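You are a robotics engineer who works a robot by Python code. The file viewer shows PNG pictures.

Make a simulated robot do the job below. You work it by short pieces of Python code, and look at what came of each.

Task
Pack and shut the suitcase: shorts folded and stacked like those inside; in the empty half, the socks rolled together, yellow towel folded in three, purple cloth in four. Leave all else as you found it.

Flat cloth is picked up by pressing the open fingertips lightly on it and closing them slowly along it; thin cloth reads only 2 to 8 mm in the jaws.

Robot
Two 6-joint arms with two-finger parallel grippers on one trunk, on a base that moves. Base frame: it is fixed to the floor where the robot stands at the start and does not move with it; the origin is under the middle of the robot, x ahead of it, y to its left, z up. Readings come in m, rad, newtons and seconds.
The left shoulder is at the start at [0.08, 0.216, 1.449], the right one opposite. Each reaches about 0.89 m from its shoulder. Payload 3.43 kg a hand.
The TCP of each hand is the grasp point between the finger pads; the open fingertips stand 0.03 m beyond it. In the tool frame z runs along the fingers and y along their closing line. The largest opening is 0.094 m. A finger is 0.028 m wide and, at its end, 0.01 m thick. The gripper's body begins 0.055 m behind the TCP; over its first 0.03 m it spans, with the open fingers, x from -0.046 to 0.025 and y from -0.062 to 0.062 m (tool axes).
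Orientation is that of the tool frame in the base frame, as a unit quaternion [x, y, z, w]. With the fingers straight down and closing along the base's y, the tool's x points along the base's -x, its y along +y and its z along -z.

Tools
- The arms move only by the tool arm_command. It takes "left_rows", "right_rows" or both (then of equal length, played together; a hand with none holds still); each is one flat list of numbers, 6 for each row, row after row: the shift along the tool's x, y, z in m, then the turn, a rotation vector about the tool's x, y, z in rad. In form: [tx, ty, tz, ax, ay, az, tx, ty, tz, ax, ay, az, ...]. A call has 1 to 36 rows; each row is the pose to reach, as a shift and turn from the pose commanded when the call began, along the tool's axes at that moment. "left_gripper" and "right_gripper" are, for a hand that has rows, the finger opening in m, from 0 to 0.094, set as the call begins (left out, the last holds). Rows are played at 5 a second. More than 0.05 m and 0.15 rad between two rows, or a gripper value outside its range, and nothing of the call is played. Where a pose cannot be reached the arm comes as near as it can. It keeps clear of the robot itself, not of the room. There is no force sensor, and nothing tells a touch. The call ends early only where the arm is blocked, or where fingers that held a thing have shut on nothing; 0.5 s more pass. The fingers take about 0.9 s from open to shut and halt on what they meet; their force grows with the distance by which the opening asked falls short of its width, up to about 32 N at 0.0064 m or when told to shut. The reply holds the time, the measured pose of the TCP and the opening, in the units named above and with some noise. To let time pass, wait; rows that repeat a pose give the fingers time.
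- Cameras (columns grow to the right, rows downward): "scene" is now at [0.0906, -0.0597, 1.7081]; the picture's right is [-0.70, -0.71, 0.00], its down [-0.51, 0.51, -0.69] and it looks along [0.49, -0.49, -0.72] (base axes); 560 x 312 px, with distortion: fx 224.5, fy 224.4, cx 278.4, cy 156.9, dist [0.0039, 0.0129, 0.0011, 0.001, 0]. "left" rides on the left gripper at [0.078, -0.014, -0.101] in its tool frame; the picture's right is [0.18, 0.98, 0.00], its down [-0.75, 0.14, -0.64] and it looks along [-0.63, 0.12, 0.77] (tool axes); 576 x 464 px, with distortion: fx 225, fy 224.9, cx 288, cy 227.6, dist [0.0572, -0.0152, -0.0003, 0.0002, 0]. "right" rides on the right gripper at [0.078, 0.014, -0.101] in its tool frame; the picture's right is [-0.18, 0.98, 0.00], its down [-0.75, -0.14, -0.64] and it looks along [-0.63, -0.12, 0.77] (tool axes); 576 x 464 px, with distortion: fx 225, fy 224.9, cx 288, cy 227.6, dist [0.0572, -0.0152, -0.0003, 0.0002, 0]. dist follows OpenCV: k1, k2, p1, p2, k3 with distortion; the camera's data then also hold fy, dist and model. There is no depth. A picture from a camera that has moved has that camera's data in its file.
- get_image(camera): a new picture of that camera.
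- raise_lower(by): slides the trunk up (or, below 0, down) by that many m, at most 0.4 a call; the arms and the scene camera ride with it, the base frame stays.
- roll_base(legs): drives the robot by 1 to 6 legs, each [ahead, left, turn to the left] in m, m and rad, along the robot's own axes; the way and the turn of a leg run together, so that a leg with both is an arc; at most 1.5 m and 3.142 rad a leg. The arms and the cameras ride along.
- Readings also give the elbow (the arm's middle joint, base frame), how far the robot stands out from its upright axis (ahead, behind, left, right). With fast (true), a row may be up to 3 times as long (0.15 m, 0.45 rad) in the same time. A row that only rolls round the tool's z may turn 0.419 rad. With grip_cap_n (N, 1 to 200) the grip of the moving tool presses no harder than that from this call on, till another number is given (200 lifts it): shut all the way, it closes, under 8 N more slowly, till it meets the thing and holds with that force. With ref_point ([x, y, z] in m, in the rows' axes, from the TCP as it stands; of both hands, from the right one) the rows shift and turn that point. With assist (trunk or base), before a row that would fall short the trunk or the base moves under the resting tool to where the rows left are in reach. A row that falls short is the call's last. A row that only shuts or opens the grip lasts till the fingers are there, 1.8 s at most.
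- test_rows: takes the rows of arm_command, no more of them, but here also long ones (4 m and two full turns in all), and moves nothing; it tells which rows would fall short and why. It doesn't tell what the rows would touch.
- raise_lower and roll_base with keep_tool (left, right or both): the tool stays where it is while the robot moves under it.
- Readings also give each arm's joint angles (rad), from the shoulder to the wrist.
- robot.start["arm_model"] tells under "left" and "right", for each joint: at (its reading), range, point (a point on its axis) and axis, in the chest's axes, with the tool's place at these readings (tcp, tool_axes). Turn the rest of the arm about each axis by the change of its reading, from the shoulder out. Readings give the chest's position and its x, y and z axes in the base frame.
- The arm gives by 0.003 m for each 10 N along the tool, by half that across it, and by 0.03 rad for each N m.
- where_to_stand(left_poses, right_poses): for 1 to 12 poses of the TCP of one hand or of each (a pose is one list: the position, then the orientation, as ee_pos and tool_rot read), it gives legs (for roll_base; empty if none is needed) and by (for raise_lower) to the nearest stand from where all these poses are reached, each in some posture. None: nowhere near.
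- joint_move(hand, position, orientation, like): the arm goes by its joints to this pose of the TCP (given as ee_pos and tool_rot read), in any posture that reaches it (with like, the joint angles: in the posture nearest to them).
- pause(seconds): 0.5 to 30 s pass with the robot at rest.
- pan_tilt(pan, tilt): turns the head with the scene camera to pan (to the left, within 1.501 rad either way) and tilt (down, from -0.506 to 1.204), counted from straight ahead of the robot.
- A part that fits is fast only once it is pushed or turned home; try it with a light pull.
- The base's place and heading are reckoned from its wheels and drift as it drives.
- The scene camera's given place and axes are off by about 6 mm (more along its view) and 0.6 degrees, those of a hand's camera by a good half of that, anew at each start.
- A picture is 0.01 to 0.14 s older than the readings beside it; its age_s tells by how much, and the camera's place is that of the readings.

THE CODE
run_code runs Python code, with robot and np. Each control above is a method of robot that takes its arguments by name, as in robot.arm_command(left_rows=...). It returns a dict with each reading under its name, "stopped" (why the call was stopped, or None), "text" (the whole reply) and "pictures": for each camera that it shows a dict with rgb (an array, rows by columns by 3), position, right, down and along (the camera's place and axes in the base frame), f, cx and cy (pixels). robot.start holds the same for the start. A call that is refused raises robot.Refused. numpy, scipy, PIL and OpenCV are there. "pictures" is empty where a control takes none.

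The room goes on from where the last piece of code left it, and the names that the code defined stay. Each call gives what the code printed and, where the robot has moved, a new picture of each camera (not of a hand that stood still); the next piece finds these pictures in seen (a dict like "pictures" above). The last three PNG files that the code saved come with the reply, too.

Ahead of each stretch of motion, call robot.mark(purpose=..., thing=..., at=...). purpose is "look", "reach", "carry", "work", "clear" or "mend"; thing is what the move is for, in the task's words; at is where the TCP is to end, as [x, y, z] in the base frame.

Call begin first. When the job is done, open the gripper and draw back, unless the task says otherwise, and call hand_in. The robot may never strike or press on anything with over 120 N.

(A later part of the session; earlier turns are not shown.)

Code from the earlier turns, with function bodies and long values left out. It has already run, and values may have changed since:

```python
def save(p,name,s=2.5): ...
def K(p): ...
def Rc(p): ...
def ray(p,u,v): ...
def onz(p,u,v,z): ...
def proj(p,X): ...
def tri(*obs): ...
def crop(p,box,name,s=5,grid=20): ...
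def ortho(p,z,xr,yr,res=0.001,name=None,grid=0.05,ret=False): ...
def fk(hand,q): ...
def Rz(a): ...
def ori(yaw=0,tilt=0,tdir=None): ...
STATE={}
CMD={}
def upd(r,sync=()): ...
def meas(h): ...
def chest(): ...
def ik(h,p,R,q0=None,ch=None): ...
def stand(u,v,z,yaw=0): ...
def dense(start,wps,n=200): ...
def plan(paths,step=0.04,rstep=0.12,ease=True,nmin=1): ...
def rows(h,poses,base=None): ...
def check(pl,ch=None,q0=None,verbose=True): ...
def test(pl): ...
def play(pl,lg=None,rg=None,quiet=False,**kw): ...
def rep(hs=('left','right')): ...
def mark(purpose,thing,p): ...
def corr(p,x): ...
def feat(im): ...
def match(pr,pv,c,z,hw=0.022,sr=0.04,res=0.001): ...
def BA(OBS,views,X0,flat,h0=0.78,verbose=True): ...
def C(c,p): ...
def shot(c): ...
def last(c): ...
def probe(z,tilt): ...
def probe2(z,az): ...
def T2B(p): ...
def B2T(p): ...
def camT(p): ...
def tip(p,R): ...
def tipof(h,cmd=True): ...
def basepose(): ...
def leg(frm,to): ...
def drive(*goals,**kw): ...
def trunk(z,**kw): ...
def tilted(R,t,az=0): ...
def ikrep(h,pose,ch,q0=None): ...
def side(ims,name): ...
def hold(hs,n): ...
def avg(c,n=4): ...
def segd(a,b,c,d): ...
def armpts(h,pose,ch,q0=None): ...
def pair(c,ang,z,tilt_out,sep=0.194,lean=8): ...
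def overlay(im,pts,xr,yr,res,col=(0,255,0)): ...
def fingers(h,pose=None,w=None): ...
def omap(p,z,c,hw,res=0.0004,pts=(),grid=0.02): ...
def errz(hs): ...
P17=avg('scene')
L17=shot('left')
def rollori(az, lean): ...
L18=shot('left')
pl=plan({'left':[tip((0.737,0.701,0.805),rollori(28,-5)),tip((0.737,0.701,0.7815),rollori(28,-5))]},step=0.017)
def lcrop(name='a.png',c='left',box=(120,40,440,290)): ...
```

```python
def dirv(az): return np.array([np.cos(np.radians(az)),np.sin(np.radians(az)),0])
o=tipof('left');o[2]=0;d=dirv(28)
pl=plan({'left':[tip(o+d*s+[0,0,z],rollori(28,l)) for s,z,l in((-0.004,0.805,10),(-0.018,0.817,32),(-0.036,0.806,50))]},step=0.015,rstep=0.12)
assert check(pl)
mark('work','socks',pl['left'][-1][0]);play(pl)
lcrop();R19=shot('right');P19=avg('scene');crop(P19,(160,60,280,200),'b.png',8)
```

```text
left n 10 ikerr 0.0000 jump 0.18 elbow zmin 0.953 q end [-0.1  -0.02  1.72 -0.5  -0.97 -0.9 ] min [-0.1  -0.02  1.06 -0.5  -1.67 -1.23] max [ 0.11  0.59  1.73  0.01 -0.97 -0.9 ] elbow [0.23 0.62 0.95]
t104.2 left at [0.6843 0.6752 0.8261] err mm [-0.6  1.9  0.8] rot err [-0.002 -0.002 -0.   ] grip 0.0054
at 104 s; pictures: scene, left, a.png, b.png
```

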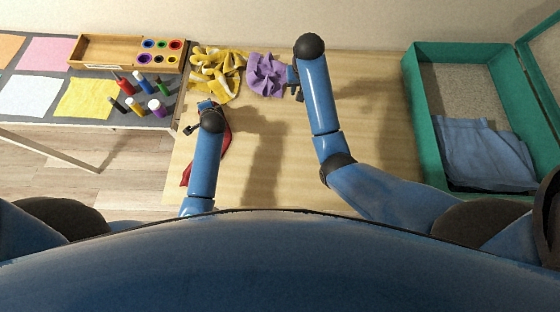

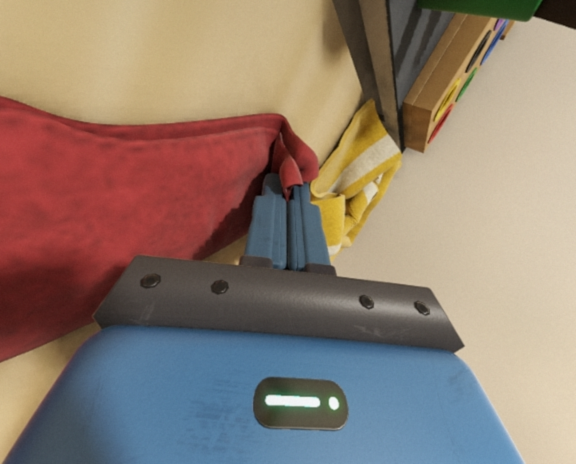

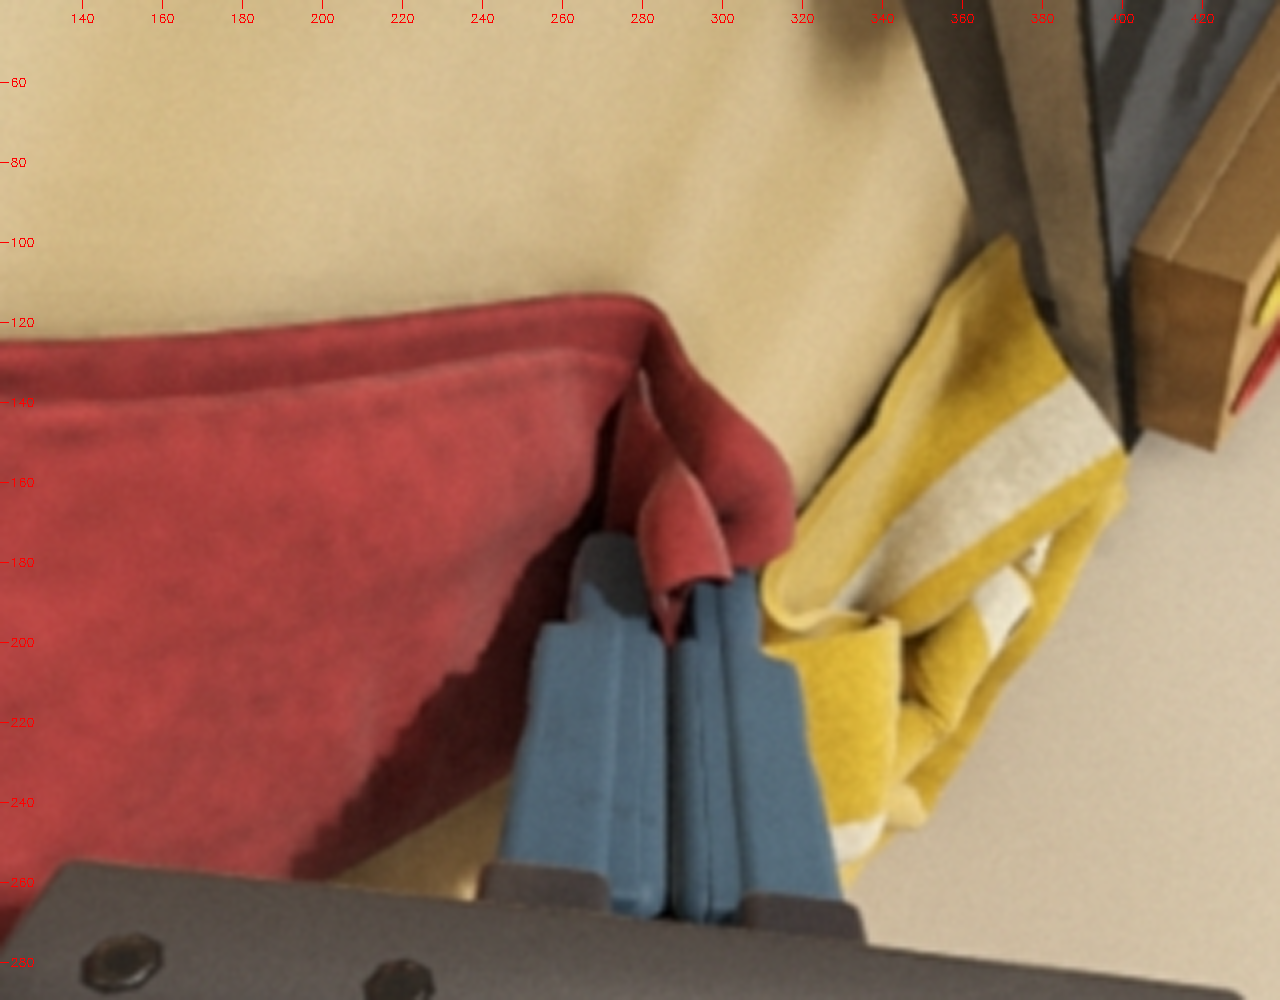

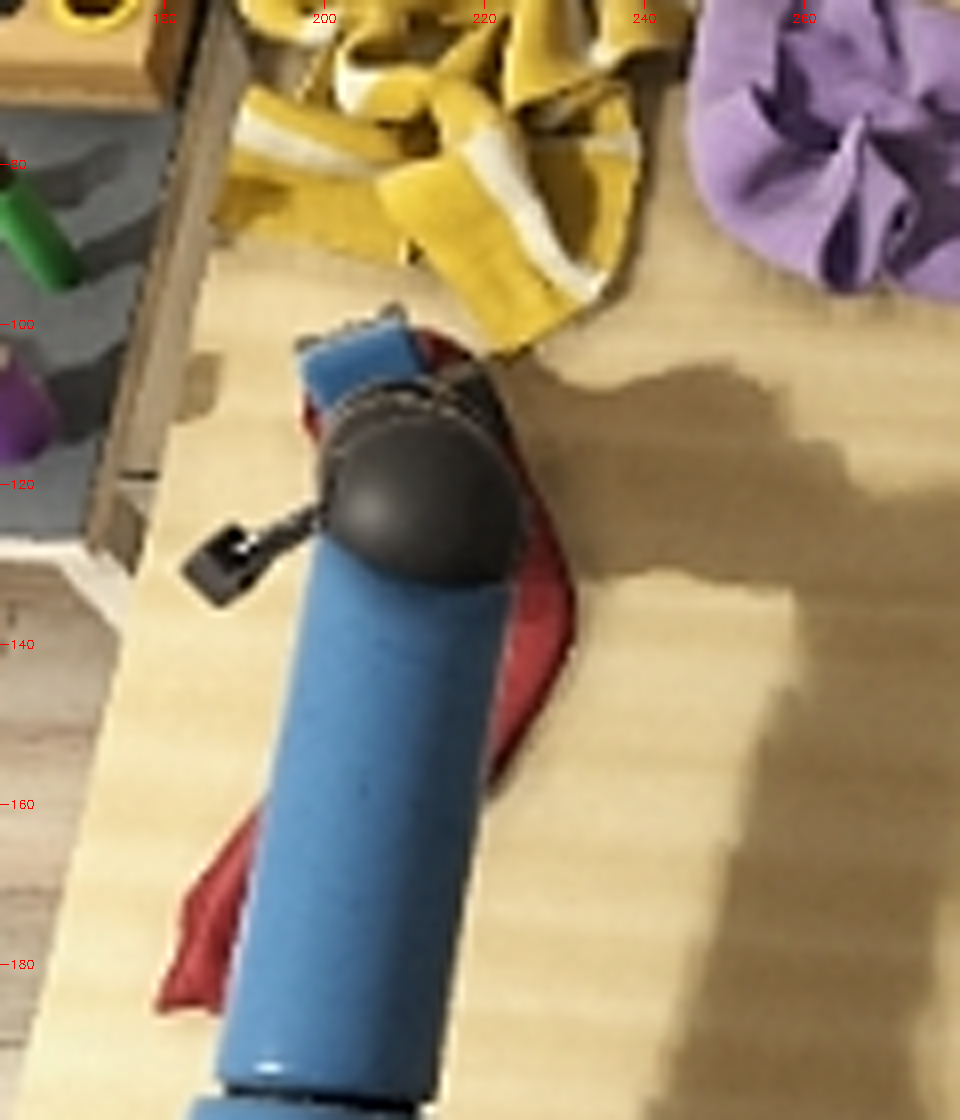

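```python
pl=plan({'left':[tip(o+d*-0.05+[0,0,0.806],rollori(28,50))]},step=0.012,ease=False)
mark('work','socks',pl['left'][-1][0]);play(pl)
pl=plan({'left':[tip(o+d*s+[0,0,z],rollori(28,l)) for s,z,l in((-0.07,0.808,48),(-0.10,0.812,42),(-0.095,0.845,22),(-0.05,0.845,0))]},step=0.02,rstep=0.13)
pl={h:[CMD[h]]*1+pl[h] for h in pl}
assert check(pl)
mark('reach','socks',pl['left'][-1][0]);play(pl,lg=0.018)
L20=lcrop();side([omap(L20,0.795,(0.68,0.68),0.12,pts=fingers('left'))],'b.png')
```

```text
t105.1 left at [0.6719 0.6692 0.8262] err mm [-0.7  2.4  0.9] rot err [-0.002 -0.002 -0.   ] grip 0.0054
left n 11 ikerr 0.0000 jump 0.18 elbow zmin 0.952 q end [ 0.08  0.44  1.49 -0.   -1.93 -1.2 ] min [-0.17 -0.11  1.49 -0.52 -1.93 -1.2 ] max [ 0.08  0.44  1.94 -0.   -0.98 -0.87] elbow [0.38 0.64 1.  ]
t108.2 left at [0.6912 0.6793 0.8758] err mm [-1.6  1.8  0.8] rot err [ 0.003 -0.002 -0.003] grip 0.0175
at 108 s; pictures: scene, left, a.png, b.png
```

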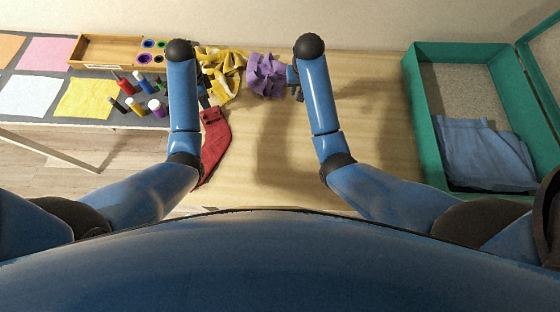

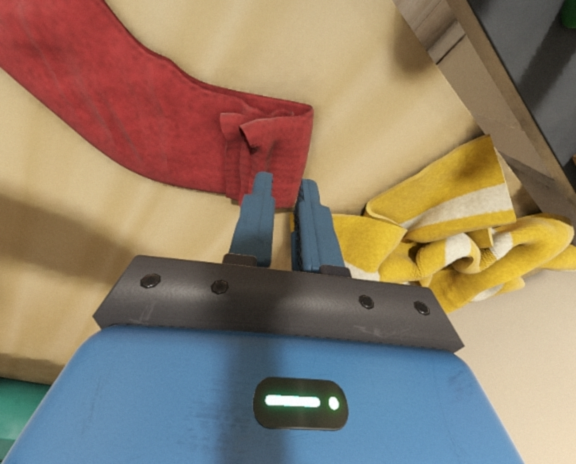

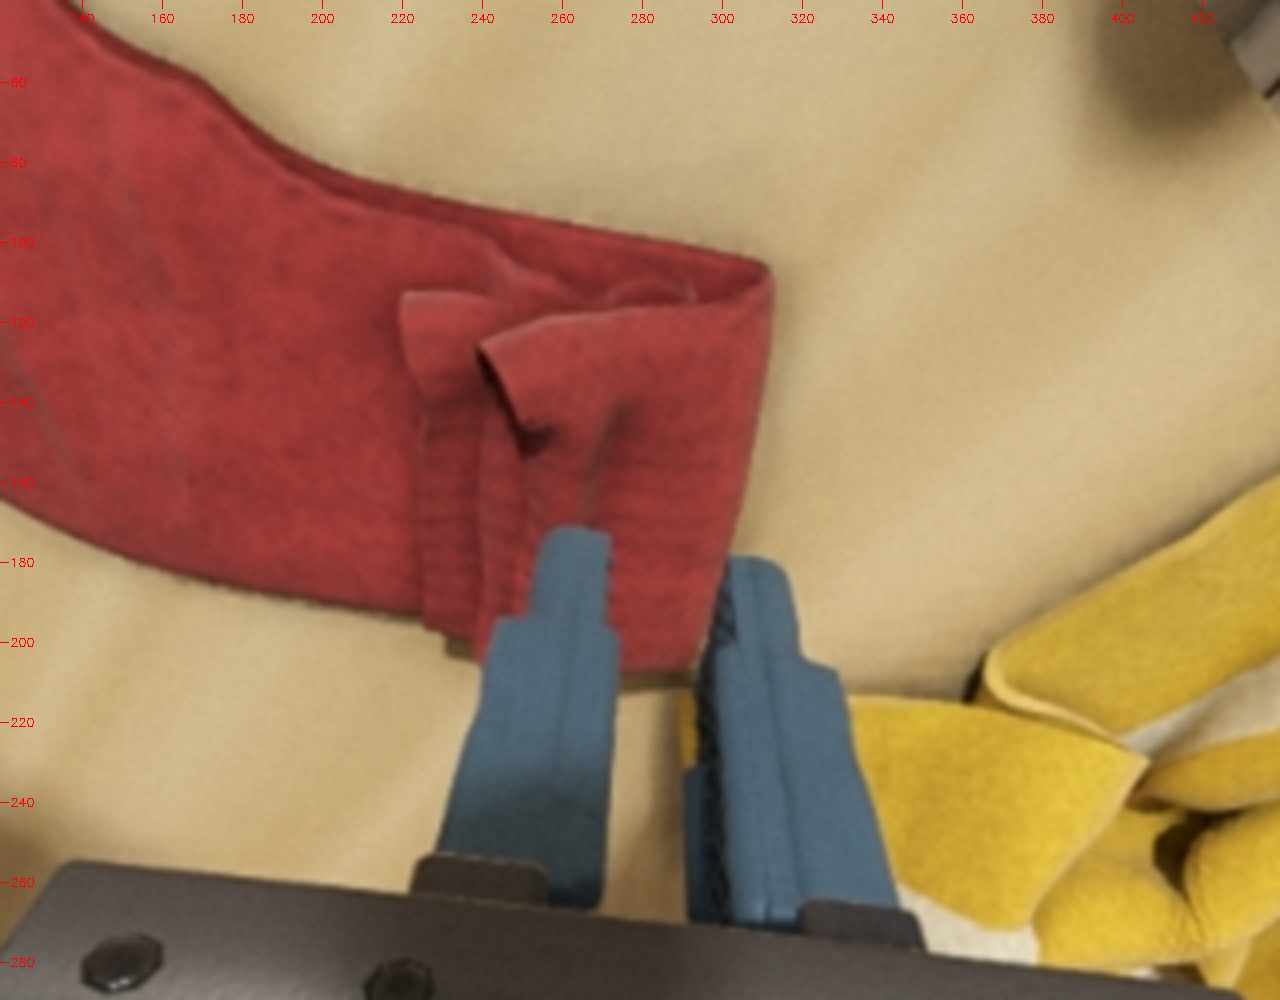

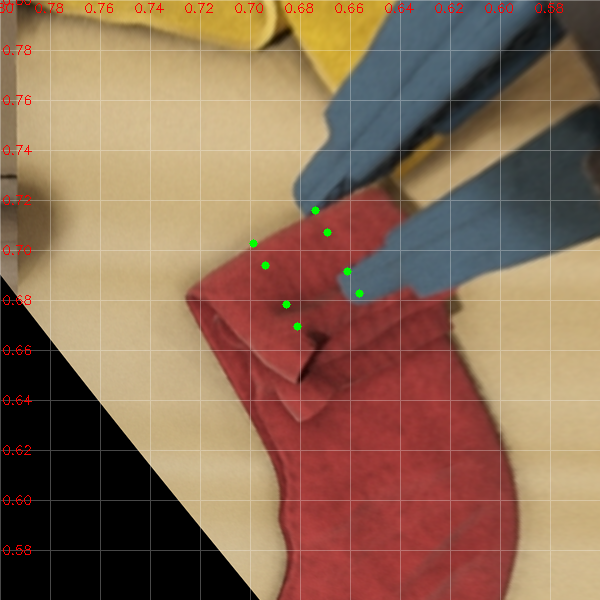

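```python
az=29;d=dirv(az);w=0.036
c=np.array([0.706,0.686,0])+d*(0.004-w/2)
pl=plan({'left':[tip(c+d*0.004+[0,0,0.815],rollori(az,-10)),tip(c+[0,0,0.7845],rollori(az,-12))]},step=0.017)
assert check(pl)
mark('reach','socks',pl['left'][-1][0]);play(pl,lg=w)
lcrop('b.png')
if errz(('left',))[0]>0.0005:
    play(hold(('left',),1),lg=0.0,grip_cap_n=20)
lcrop();
```

```text
left n 5 ikerr 0.0000 jump 0.16 elbow zmin 1.010 q end [ 0.11  0.57  1.07  0.07 -1.83 -1.21] min [ 0.09  0.47  1.07  0.02 -1.92 -1.21] max [ 0.11  0.57  1.41  0.07 -1.83 -1.2 ] elbow [0.42 0.65 1.03]
t109.5 left at [0.6986 0.6844 0.8157] err mm [-0.6  2.2  1.9] rot err [ 0.001 -0.    -0.   ] grip 0.0364
t111.4 left at [0.6986 0.6842 0.8176] err mm [-0.6  2.   3.8] rot err [-0.002 -0.001 -0.   ] grip 0.0075
at 111 s; pictures: scene, left, b.png, a.png
```

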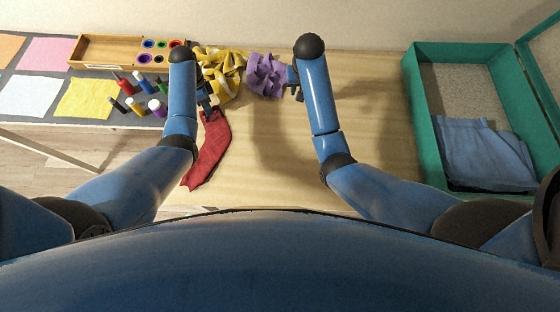

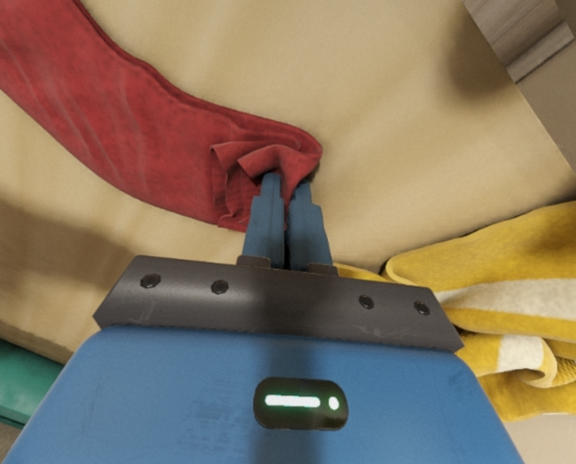

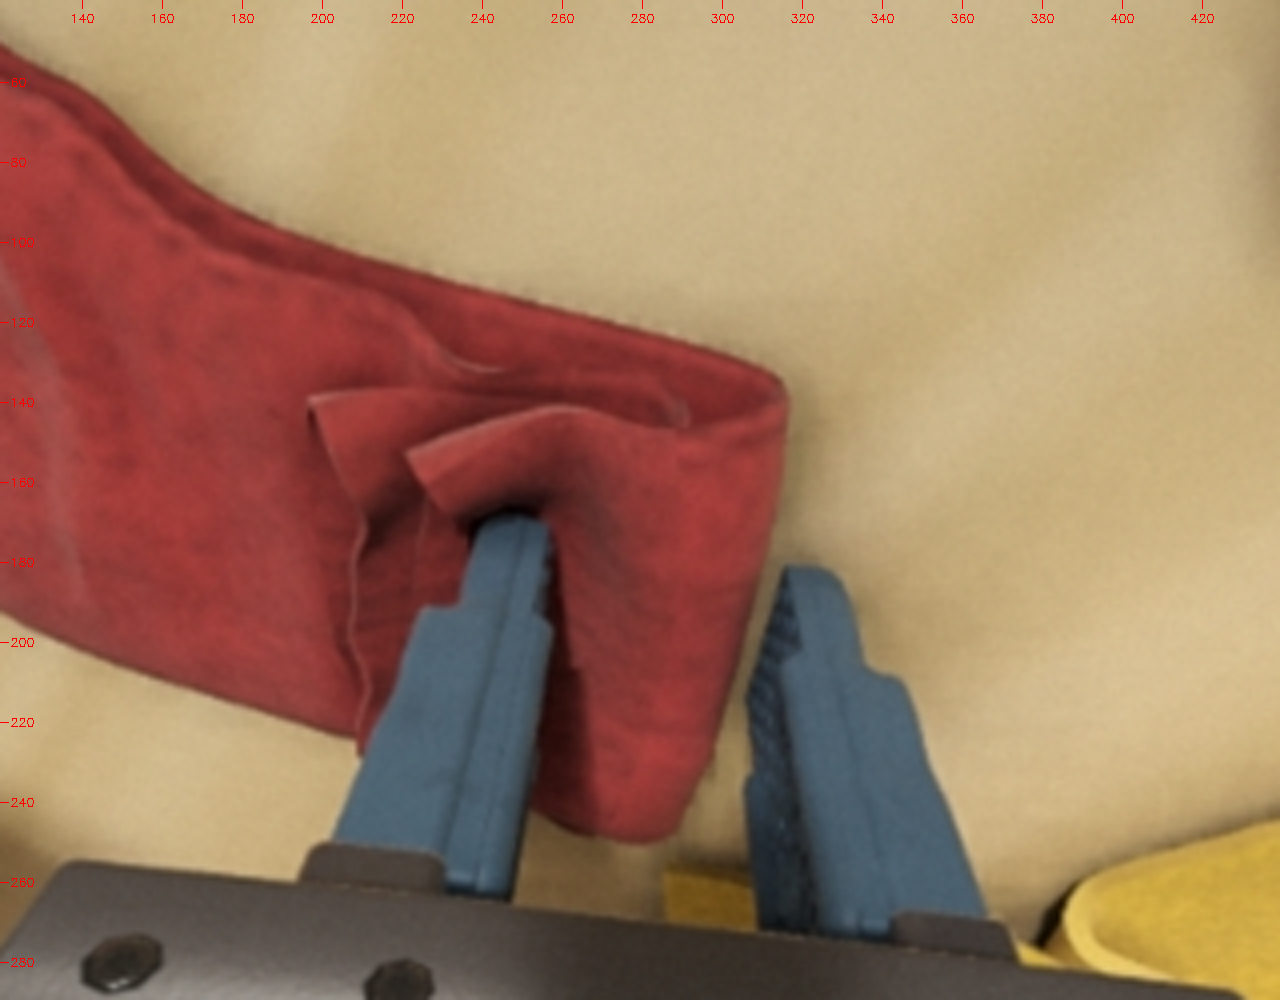

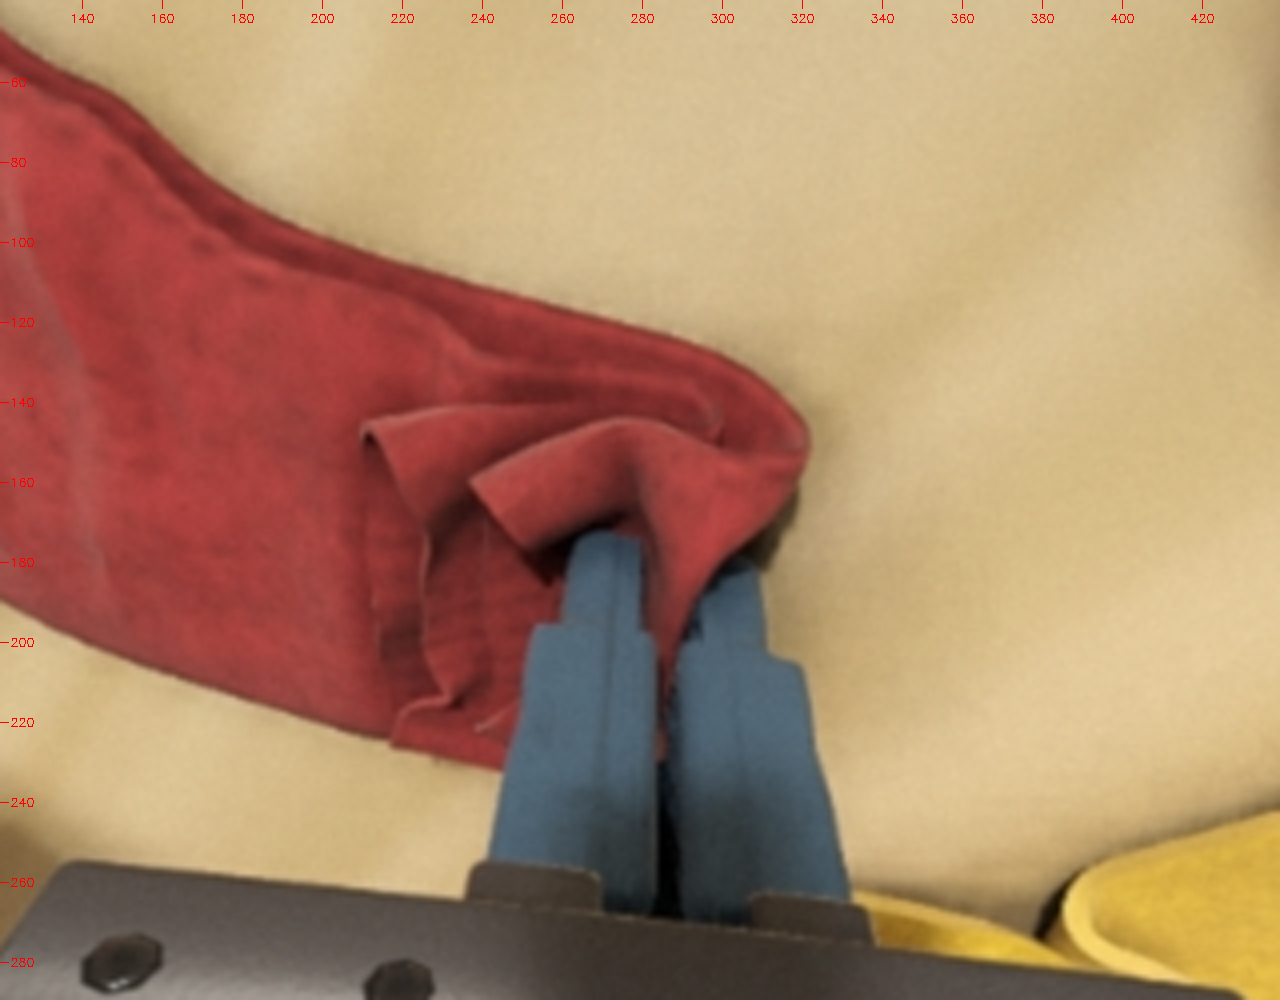

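```python
o=tipof('left');o[2]=0
pl=plan({'left':[tip(o+d*s+[0,0,z],rollori(az,l)) for s,z,l in((-0.004,0.812,5),(-0.02,0.834,25),(-0.045,0.826,43),(-0.06,0.812,50))]},step=0.015,rstep=0.12)
assert check(pl)
mark('work','socks',pl['left'][-1][0]);play(pl)
lcrop();
```

```text
left n 11 ikerr 0.0000 jump 0.18 elbow zmin 0.952 q end [-0.23 -0.18  1.89 -0.6  -1.07 -0.75] min [-0.23 -0.18  1.18 -0.6  -1.83 -1.2 ] max [ 0.1   0.52  1.92  0.05 -1.07 -0.75] elbow [0.17 0.62 0.95]
t114.1 left at [0.6201 0.6407 0.8322] err mm [-1.1  1.7  0.9] rot err [ 0.001 -0.002  0.   ] grip 0.0056
at 115 s; pictures: scene, left, a.png
```

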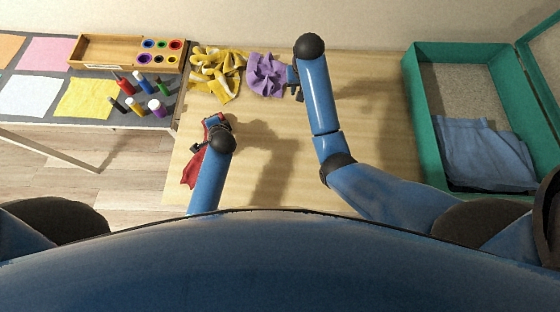

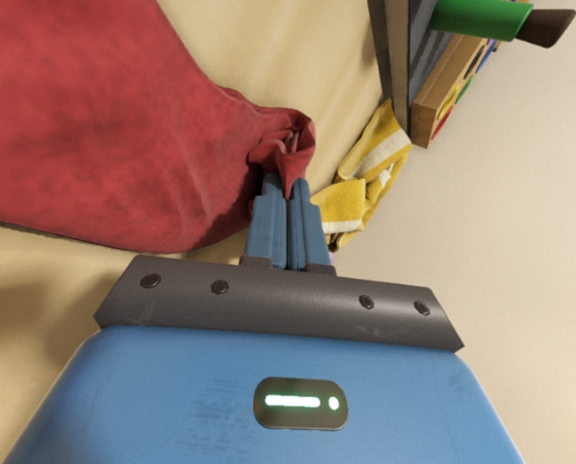

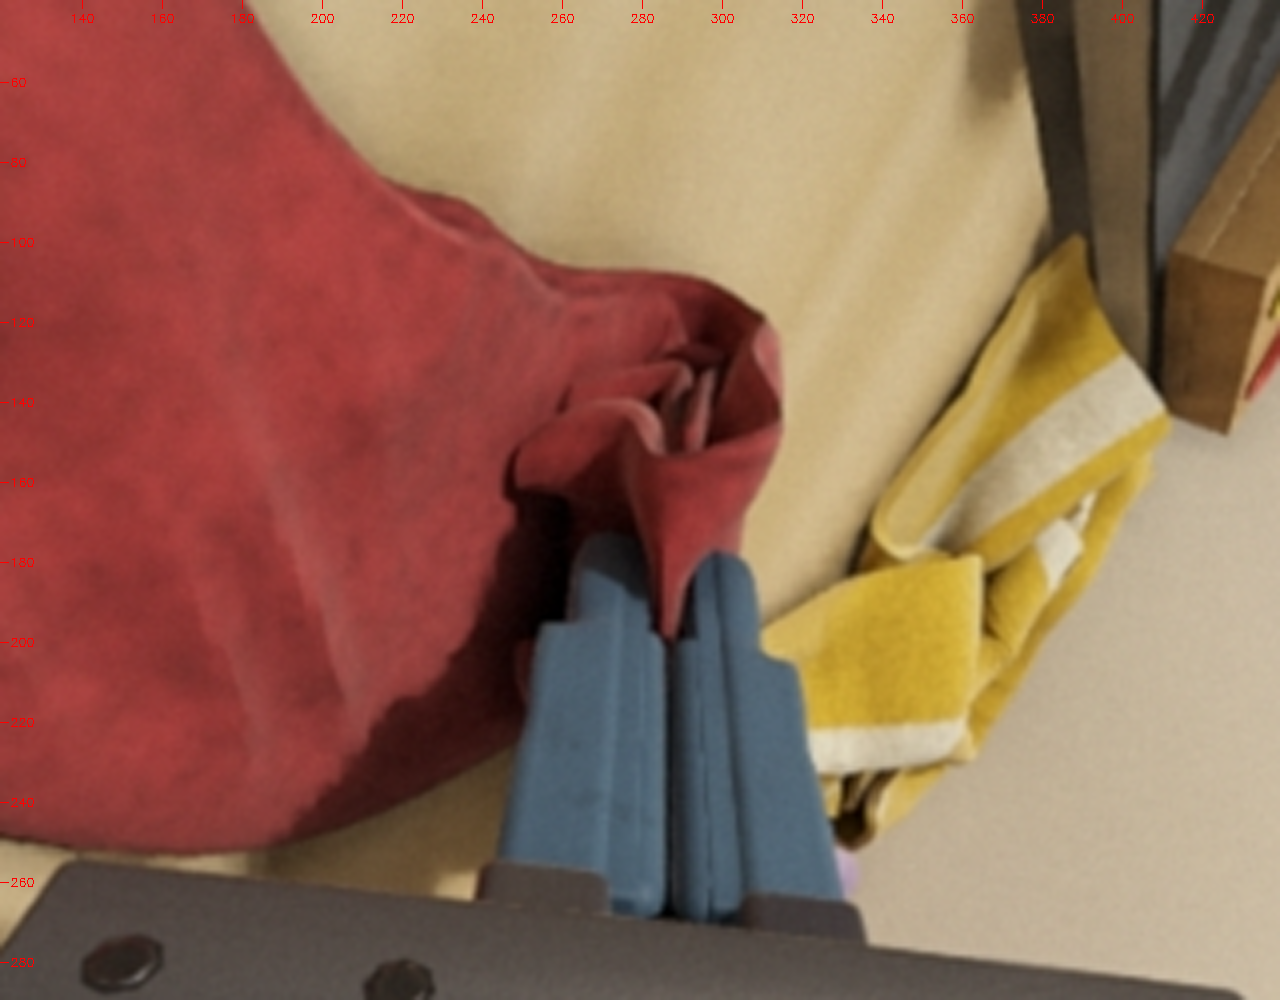

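```python
pl=plan({'left':[tip(o+d*s+[0,0,z],rollori(a_,l)) for s,z,l,a_ in((-0.08,0.812,48,az),(-0.108,0.818,42,az),(-0.10,0.855,22,24),(-0.05,0.855,0,20))]},step=0.02,rstep=0.13)
pl={h:[CMD[h]]*1+pl[h] for h in pl}
assert check(pl)
mark('reach','socks',pl['left'][-1][0]);play(pl,lg=0.02)
L21=lcrop();side([omap(L21,0.80,(0.60,0.66),0.12,pts=fingers('left'))],'b.png')
```

```text
left n 11 ikerr 0.0038 jump 0.17 elbow zmin 0.952 q end [ 0.04  0.33  1.69 -0.   -2.01 -1.3 ] min [-0.29 -0.22  1.69 -0.6  -2.01 -1.3 ] max [ 0.04  0.33  2.1  -0.   -1.07 -0.75] elbow [0.35 0.63 0.98]
Traceback (most recent call last):
  File "code51", line 4, in <module>
    assert check(pl)
           ~~~~~^^^^
AssertionError
at 115 s; pictures: none, as the robot has not moved
```

```python
pl=plan({'left':[tip(o+d*s+[0,0,z],rollori(a_,l)) for s,z,l,a_ in((-0.08,0.812,48,az),(-0.108,0.818,42,az),(-0.10,0.85,25,24),(-0.05,0.85,8,20))]},step=0.02,rstep=0.13)
pl={h:[CMD[h]]*1+pl[h] for h in pl}
assert check(pl)
mark('reach','socks',pl['left'][-1][0]);play(pl,lg=0.02)
trunk(1.41,keep_tool='left')
L21=lcrop();side([omap(L21,0.80,(0.60,0.66),0.12,pts=fingers('left'))],'b.png')
```

```text
left n 11 ikerr 0.0000 jump 0.15 elbow zmin 0.952 q end [ 0.02  0.24  1.8  -0.04 -1.9  -1.29] min [-0.3  -0.23  1.8  -0.6  -1.9  -1.29] max [ 0.02  0.24  2.1  -0.04 -1.07 -0.75] elbow [0.32 0.63 0.97]
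t119.2 left at [0.6454 0.6555 0.8799] err mm [-0.7  2.   0.2] rot err [ 0.002  0.001 -0.   ] grip 0.0196
chest z 1.4101 stopped None
at 121 s; pictures: scene, right, left, a.png, b.png
```

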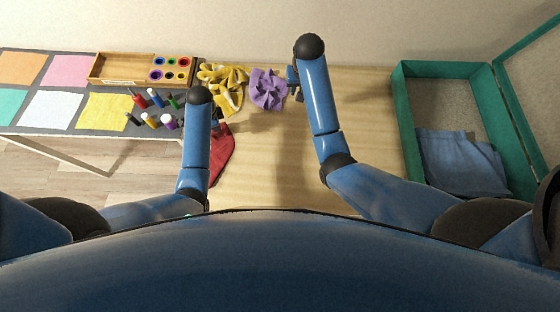

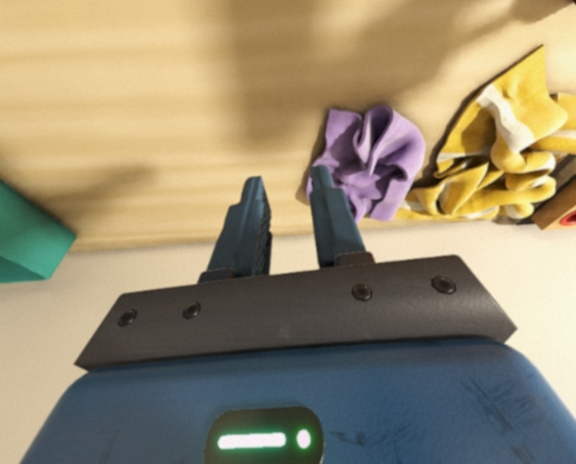

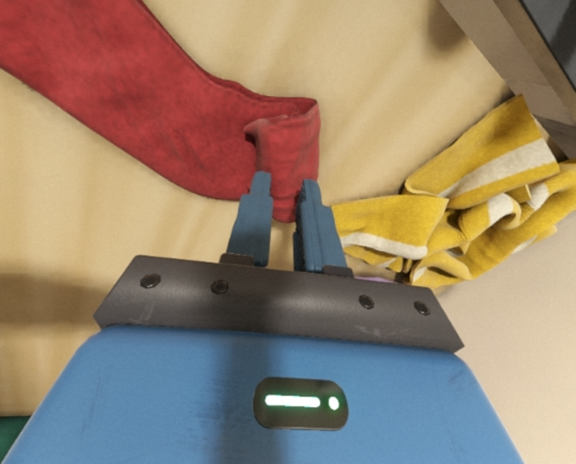

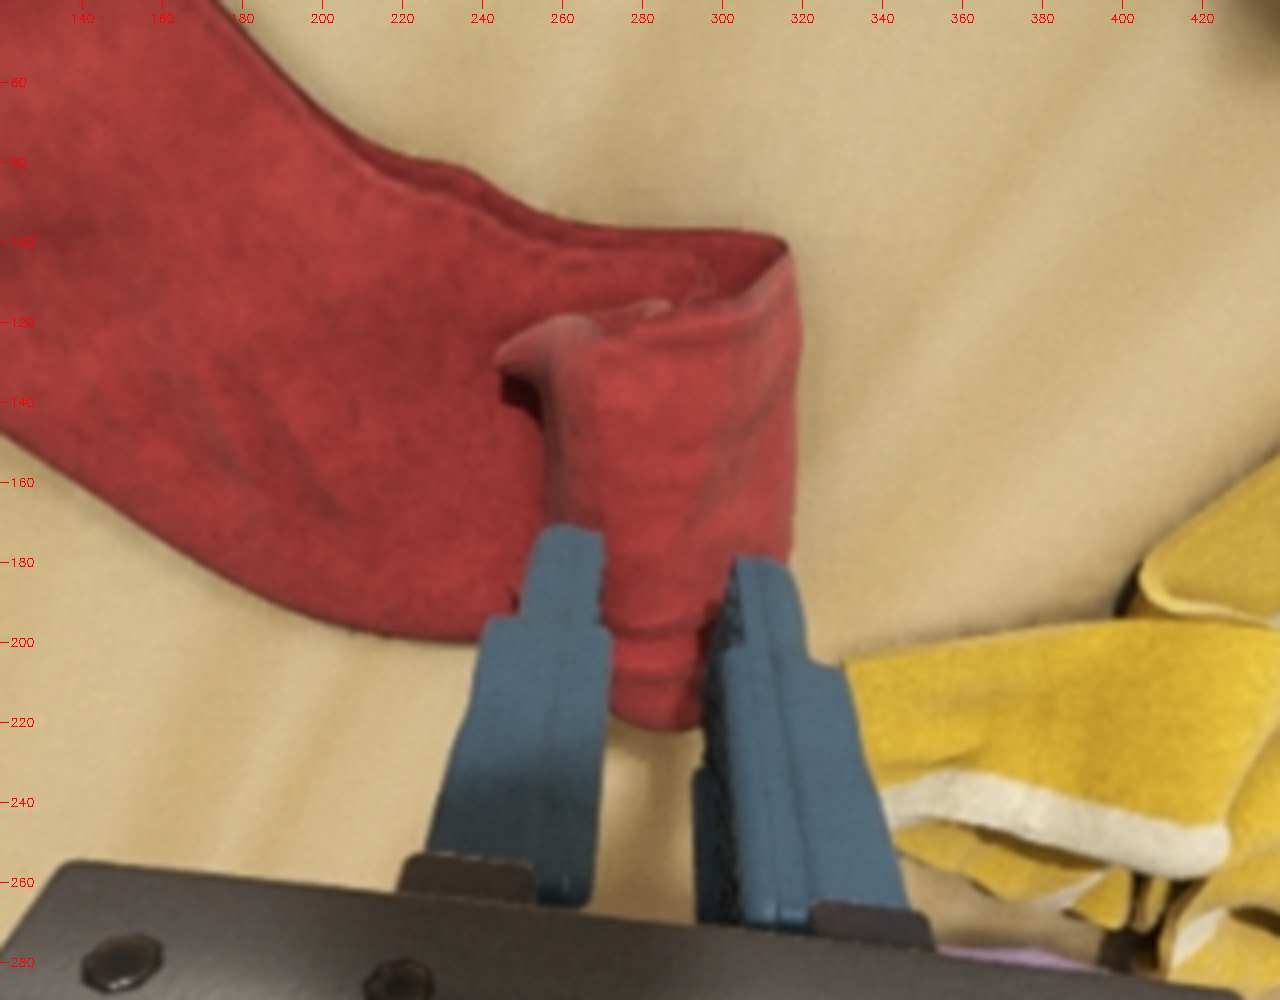

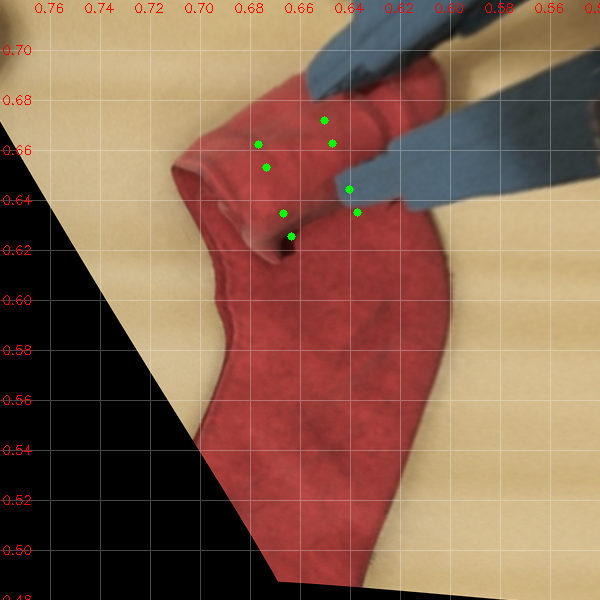

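```python
def rollgrab(back,az,w,lean=-20,cap=15,press=0.002):
    d=dirv(az);l=np.radians(-lean)
    c=np.array([back[0],back[1],0])+d*(0.004-w/2*np.cos(l));z=0.781+(w/2+0.01)*np.sin(l)-press
    R=rollori(az,lean)
    pl=plan({'left':[tip(c+[0,0,z]-0.04*R[:,2]+[0,0,0.006],R),tip(c+[0,0,z],R)]},step=0.02,rstep=0.13)
    assert check(pl)
    mark('reach','socks',pl['left'][-1][0]);play(pl,lg=w)
    lcrop('b.png')
    play(hold(('left',),1),lg=0.0,grip_cap_n=cap)
def rollflip(az0,az1,adv,ztop,zend,lend=50):
    o=tipof('left');o[2]=0;am=(az0+az1)/2
    pl=plan({'left':[tip(o-dirv(a1)*f*adv+[0,0,z],rollori(a2,l)) for f,z,l,a1,a2 in((0.08,ztop-0.02,0,az0,az0),(0.35,ztop,22,(az0+am)/2,(az0+am)/2),(0.75,(ztop+zend)/2+0.002,42,am,(am+az1)/2),(1,zend,lend,am,az1))]},step=0.016,rstep=0.12)
    assert check(pl)
    mark('work','socks',pl['left'][-1][0]);play(pl)
rollgrab((0.679,0.668),27,0.042)
lcrop('c.png')
if STATE['left_grip_width']>0.005:
    rollflip(27,6,0.062,0.838,0.818)
lcrop();
```

```text
left n 8 ikerr 0.0000 jump 0.22 elbow zmin 1.067 q end [ 0.1   0.69  0.53  0.11 -1.55 -1.26] min [ 0.04  0.24  0.53 -0.02 -1.74 -1.29] max [ 0.11  0.69  1.49  0.11 -1.55 -1.25] elbow [0.45 0.66 1.15]
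t123.0 left at [0.6747 0.6659 0.8194] err mm [0.5 0.3 1.6] rot err [-0.002  0.001  0.002] grip 0.0417
t126.3 left at [0.6745 0.6655 0.821 ] err mm [ 0.4 -0.   3.2] rot err [-0.001 -0.001  0.002] grip 0.0104
left n 13 ikerr 0.0000 jump 0.27 elbow zmin 1.046 q end [-0.02 -0.32  1.74 -0.12 -0.55 -1.41] min [-0.05 -0.32  0.76 -0.18 -1.65 -1.41] max [ 0.1   0.59  1.78  0.09 -0.55 -1.19] elbow [0.12 0.62 1.05]
t129.3 left at [0.5828 0.6407 0.8388] err mm [ 0.2 -0.2  1.5] rot err [-0.005  0.003  0.003] grip 0.0082
at 130 s; pictures: scene, left, b.png, c.png, a.png
```

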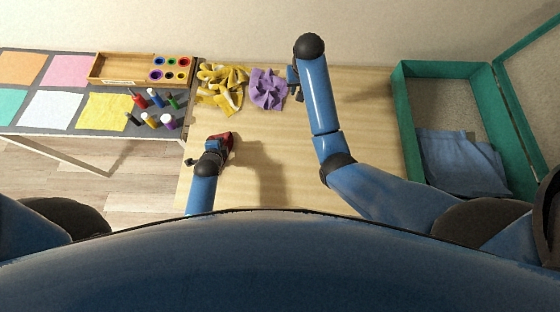

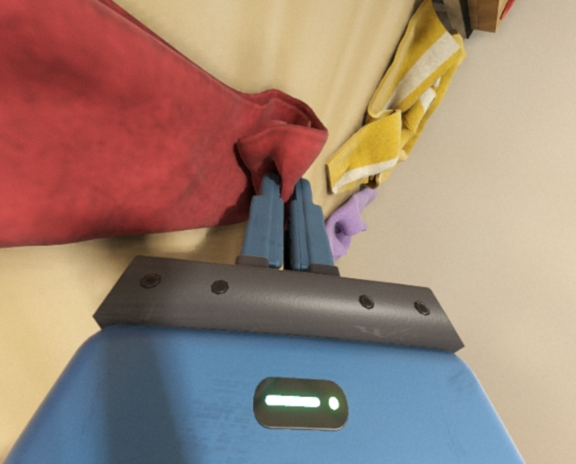

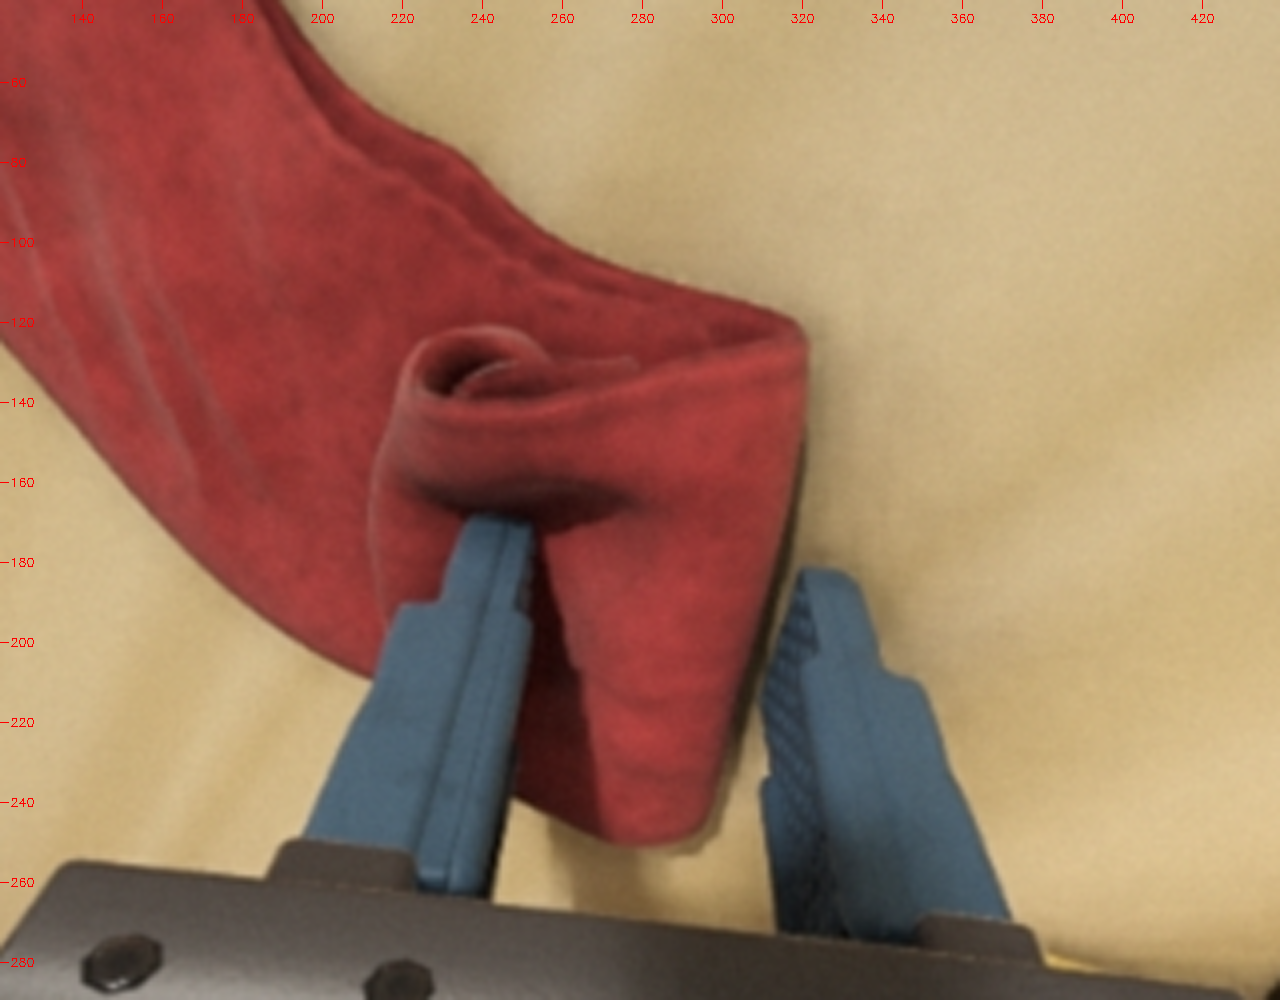

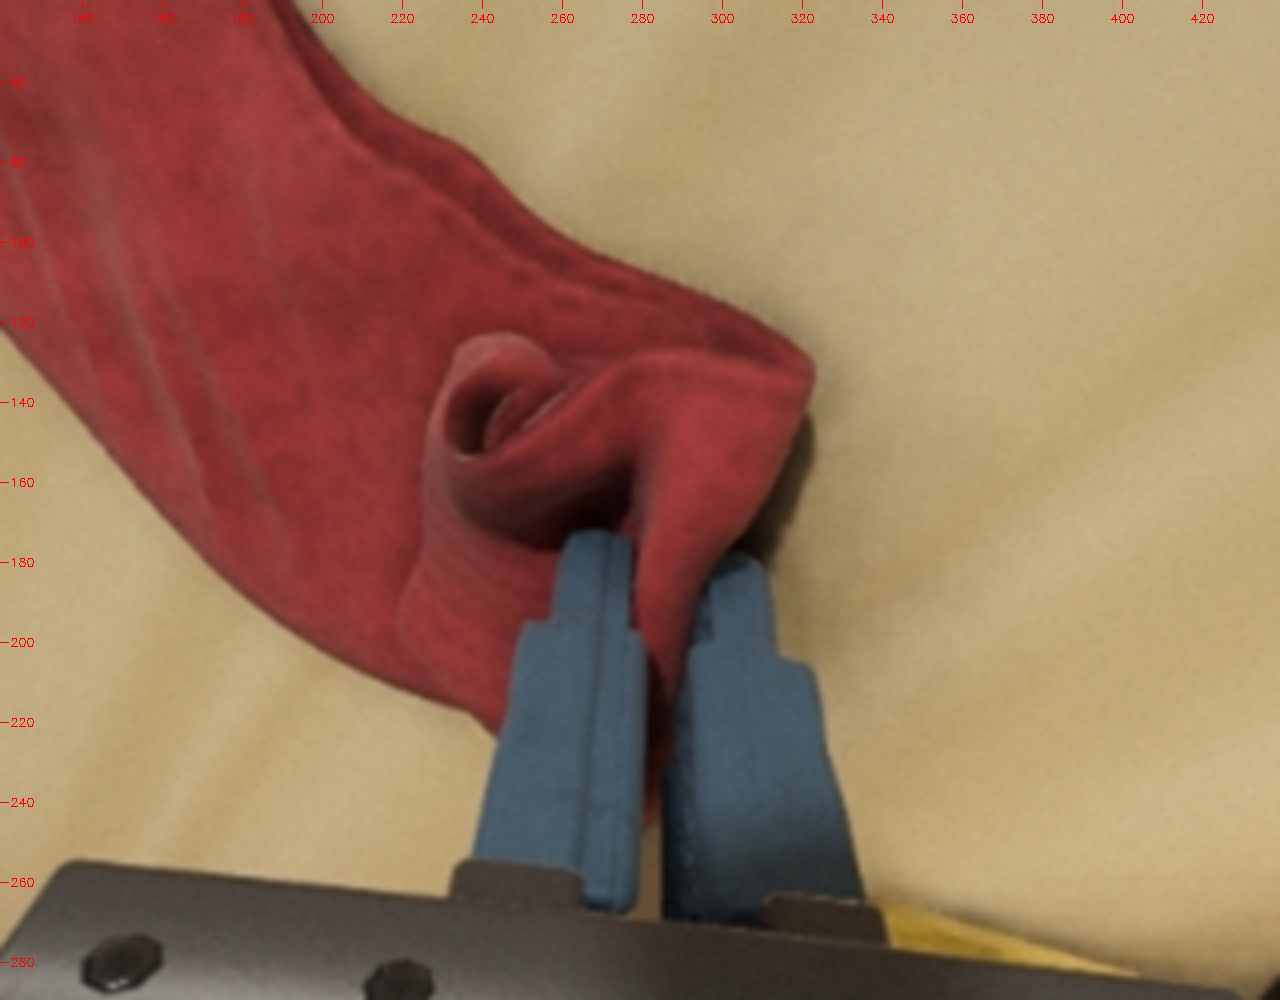

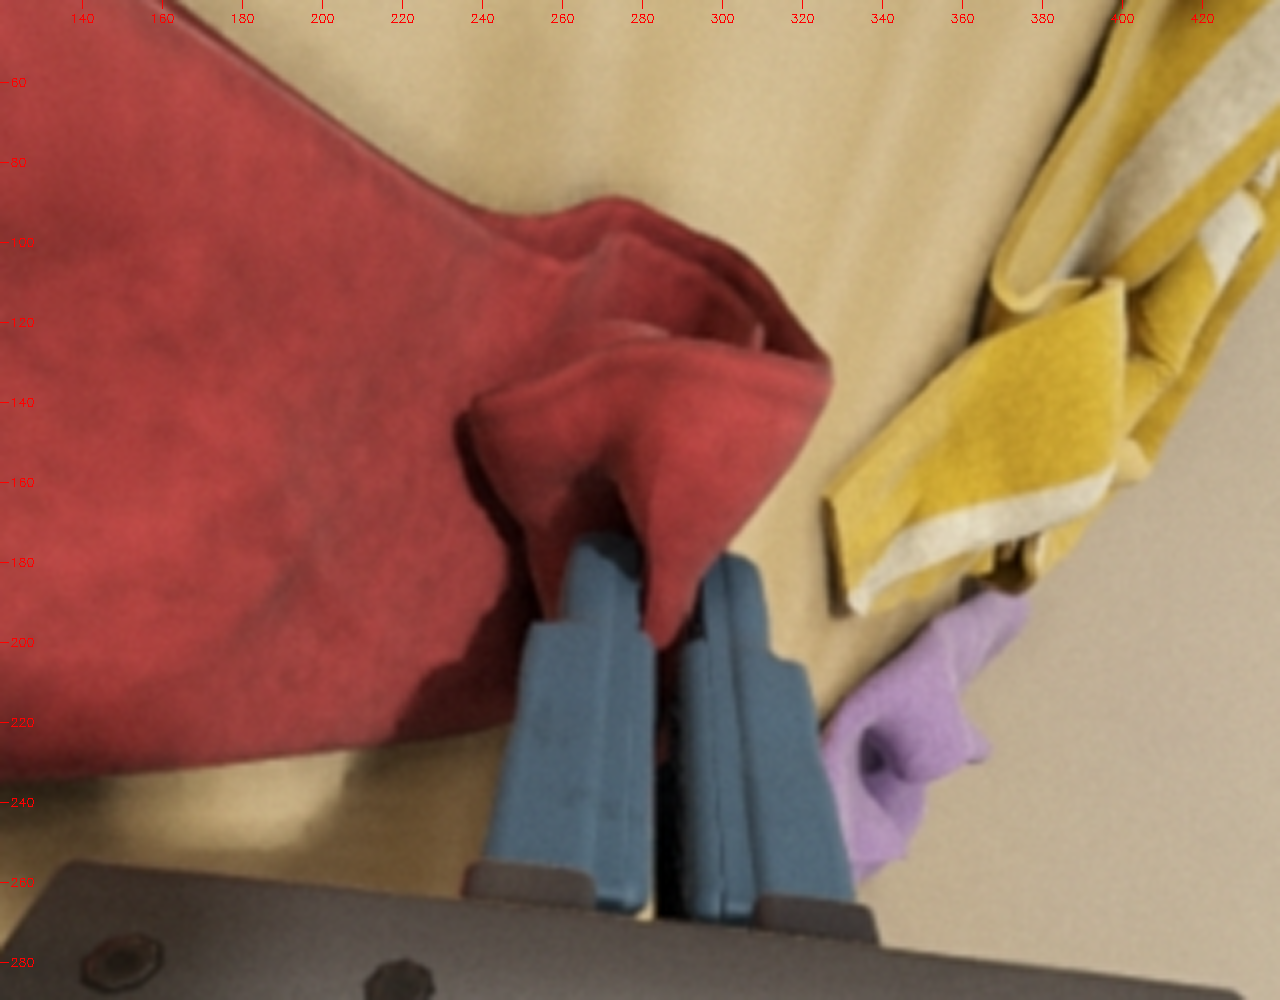

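```python
def rollrelease(az,az2,extra=0.01,zs=0.815,zup=0.86,w=0.024,back=0.0):
    o=tipof('left');z0=o[2];o[2]=0;d=dirv(az)
    if extra>0:
        pl=plan({'left':[tip(o-d*extra+[0,0,zs],rollori(az,50))]},step=0.014,ease=False)
        mark('work','socks',pl['left'][-1][0]);play(pl,quiet=True);o=o-d*extra
    pl=plan({'left':[tip(o+d*s+[0,0,z],rollori(a_,l)) for s,z,l,a_ in((-0.02,zs,48,az),(-0.048,zs+0.006,42,az),(-0.04,zup,22,(az+az2)/2),(back+0.01,zup,-2,az2))]},step=0.02,rstep=0.13)
    pl={h:[CMD[h]]*1+pl[h] for h in pl}
    assert check(pl)
    mark('reach','socks',pl['left'][-1][0]);play(pl,lg=w)
rollrelease(2,0,extra=0.012,zs=0.815)
L22=lcrop();side([omap(L22,0.80,(0.55,0.66),0.13,pts=fingers('left'))],'b.png')
```

```text
left n 11 ikerr 0.0000 jump 0.25 elbow zmin 1.046 q end [ 0.02  0.17  1.63 -0.   -1.83 -1.63] min [ 0.02 -0.43  1.63 -0.   -1.83 -1.65] max [ 0.04  0.17  2.02  0.06 -0.53 -1.63] elbow [0.29 0.63 1.06]
t139.9 left at [0.6051 0.6435 0.8915] err mm [0.5 0.3 1.5] rot err [-0.007  0.001  0.005] grip 0.0241
at 140 s; pictures: scene, left, a.png, b.png
```

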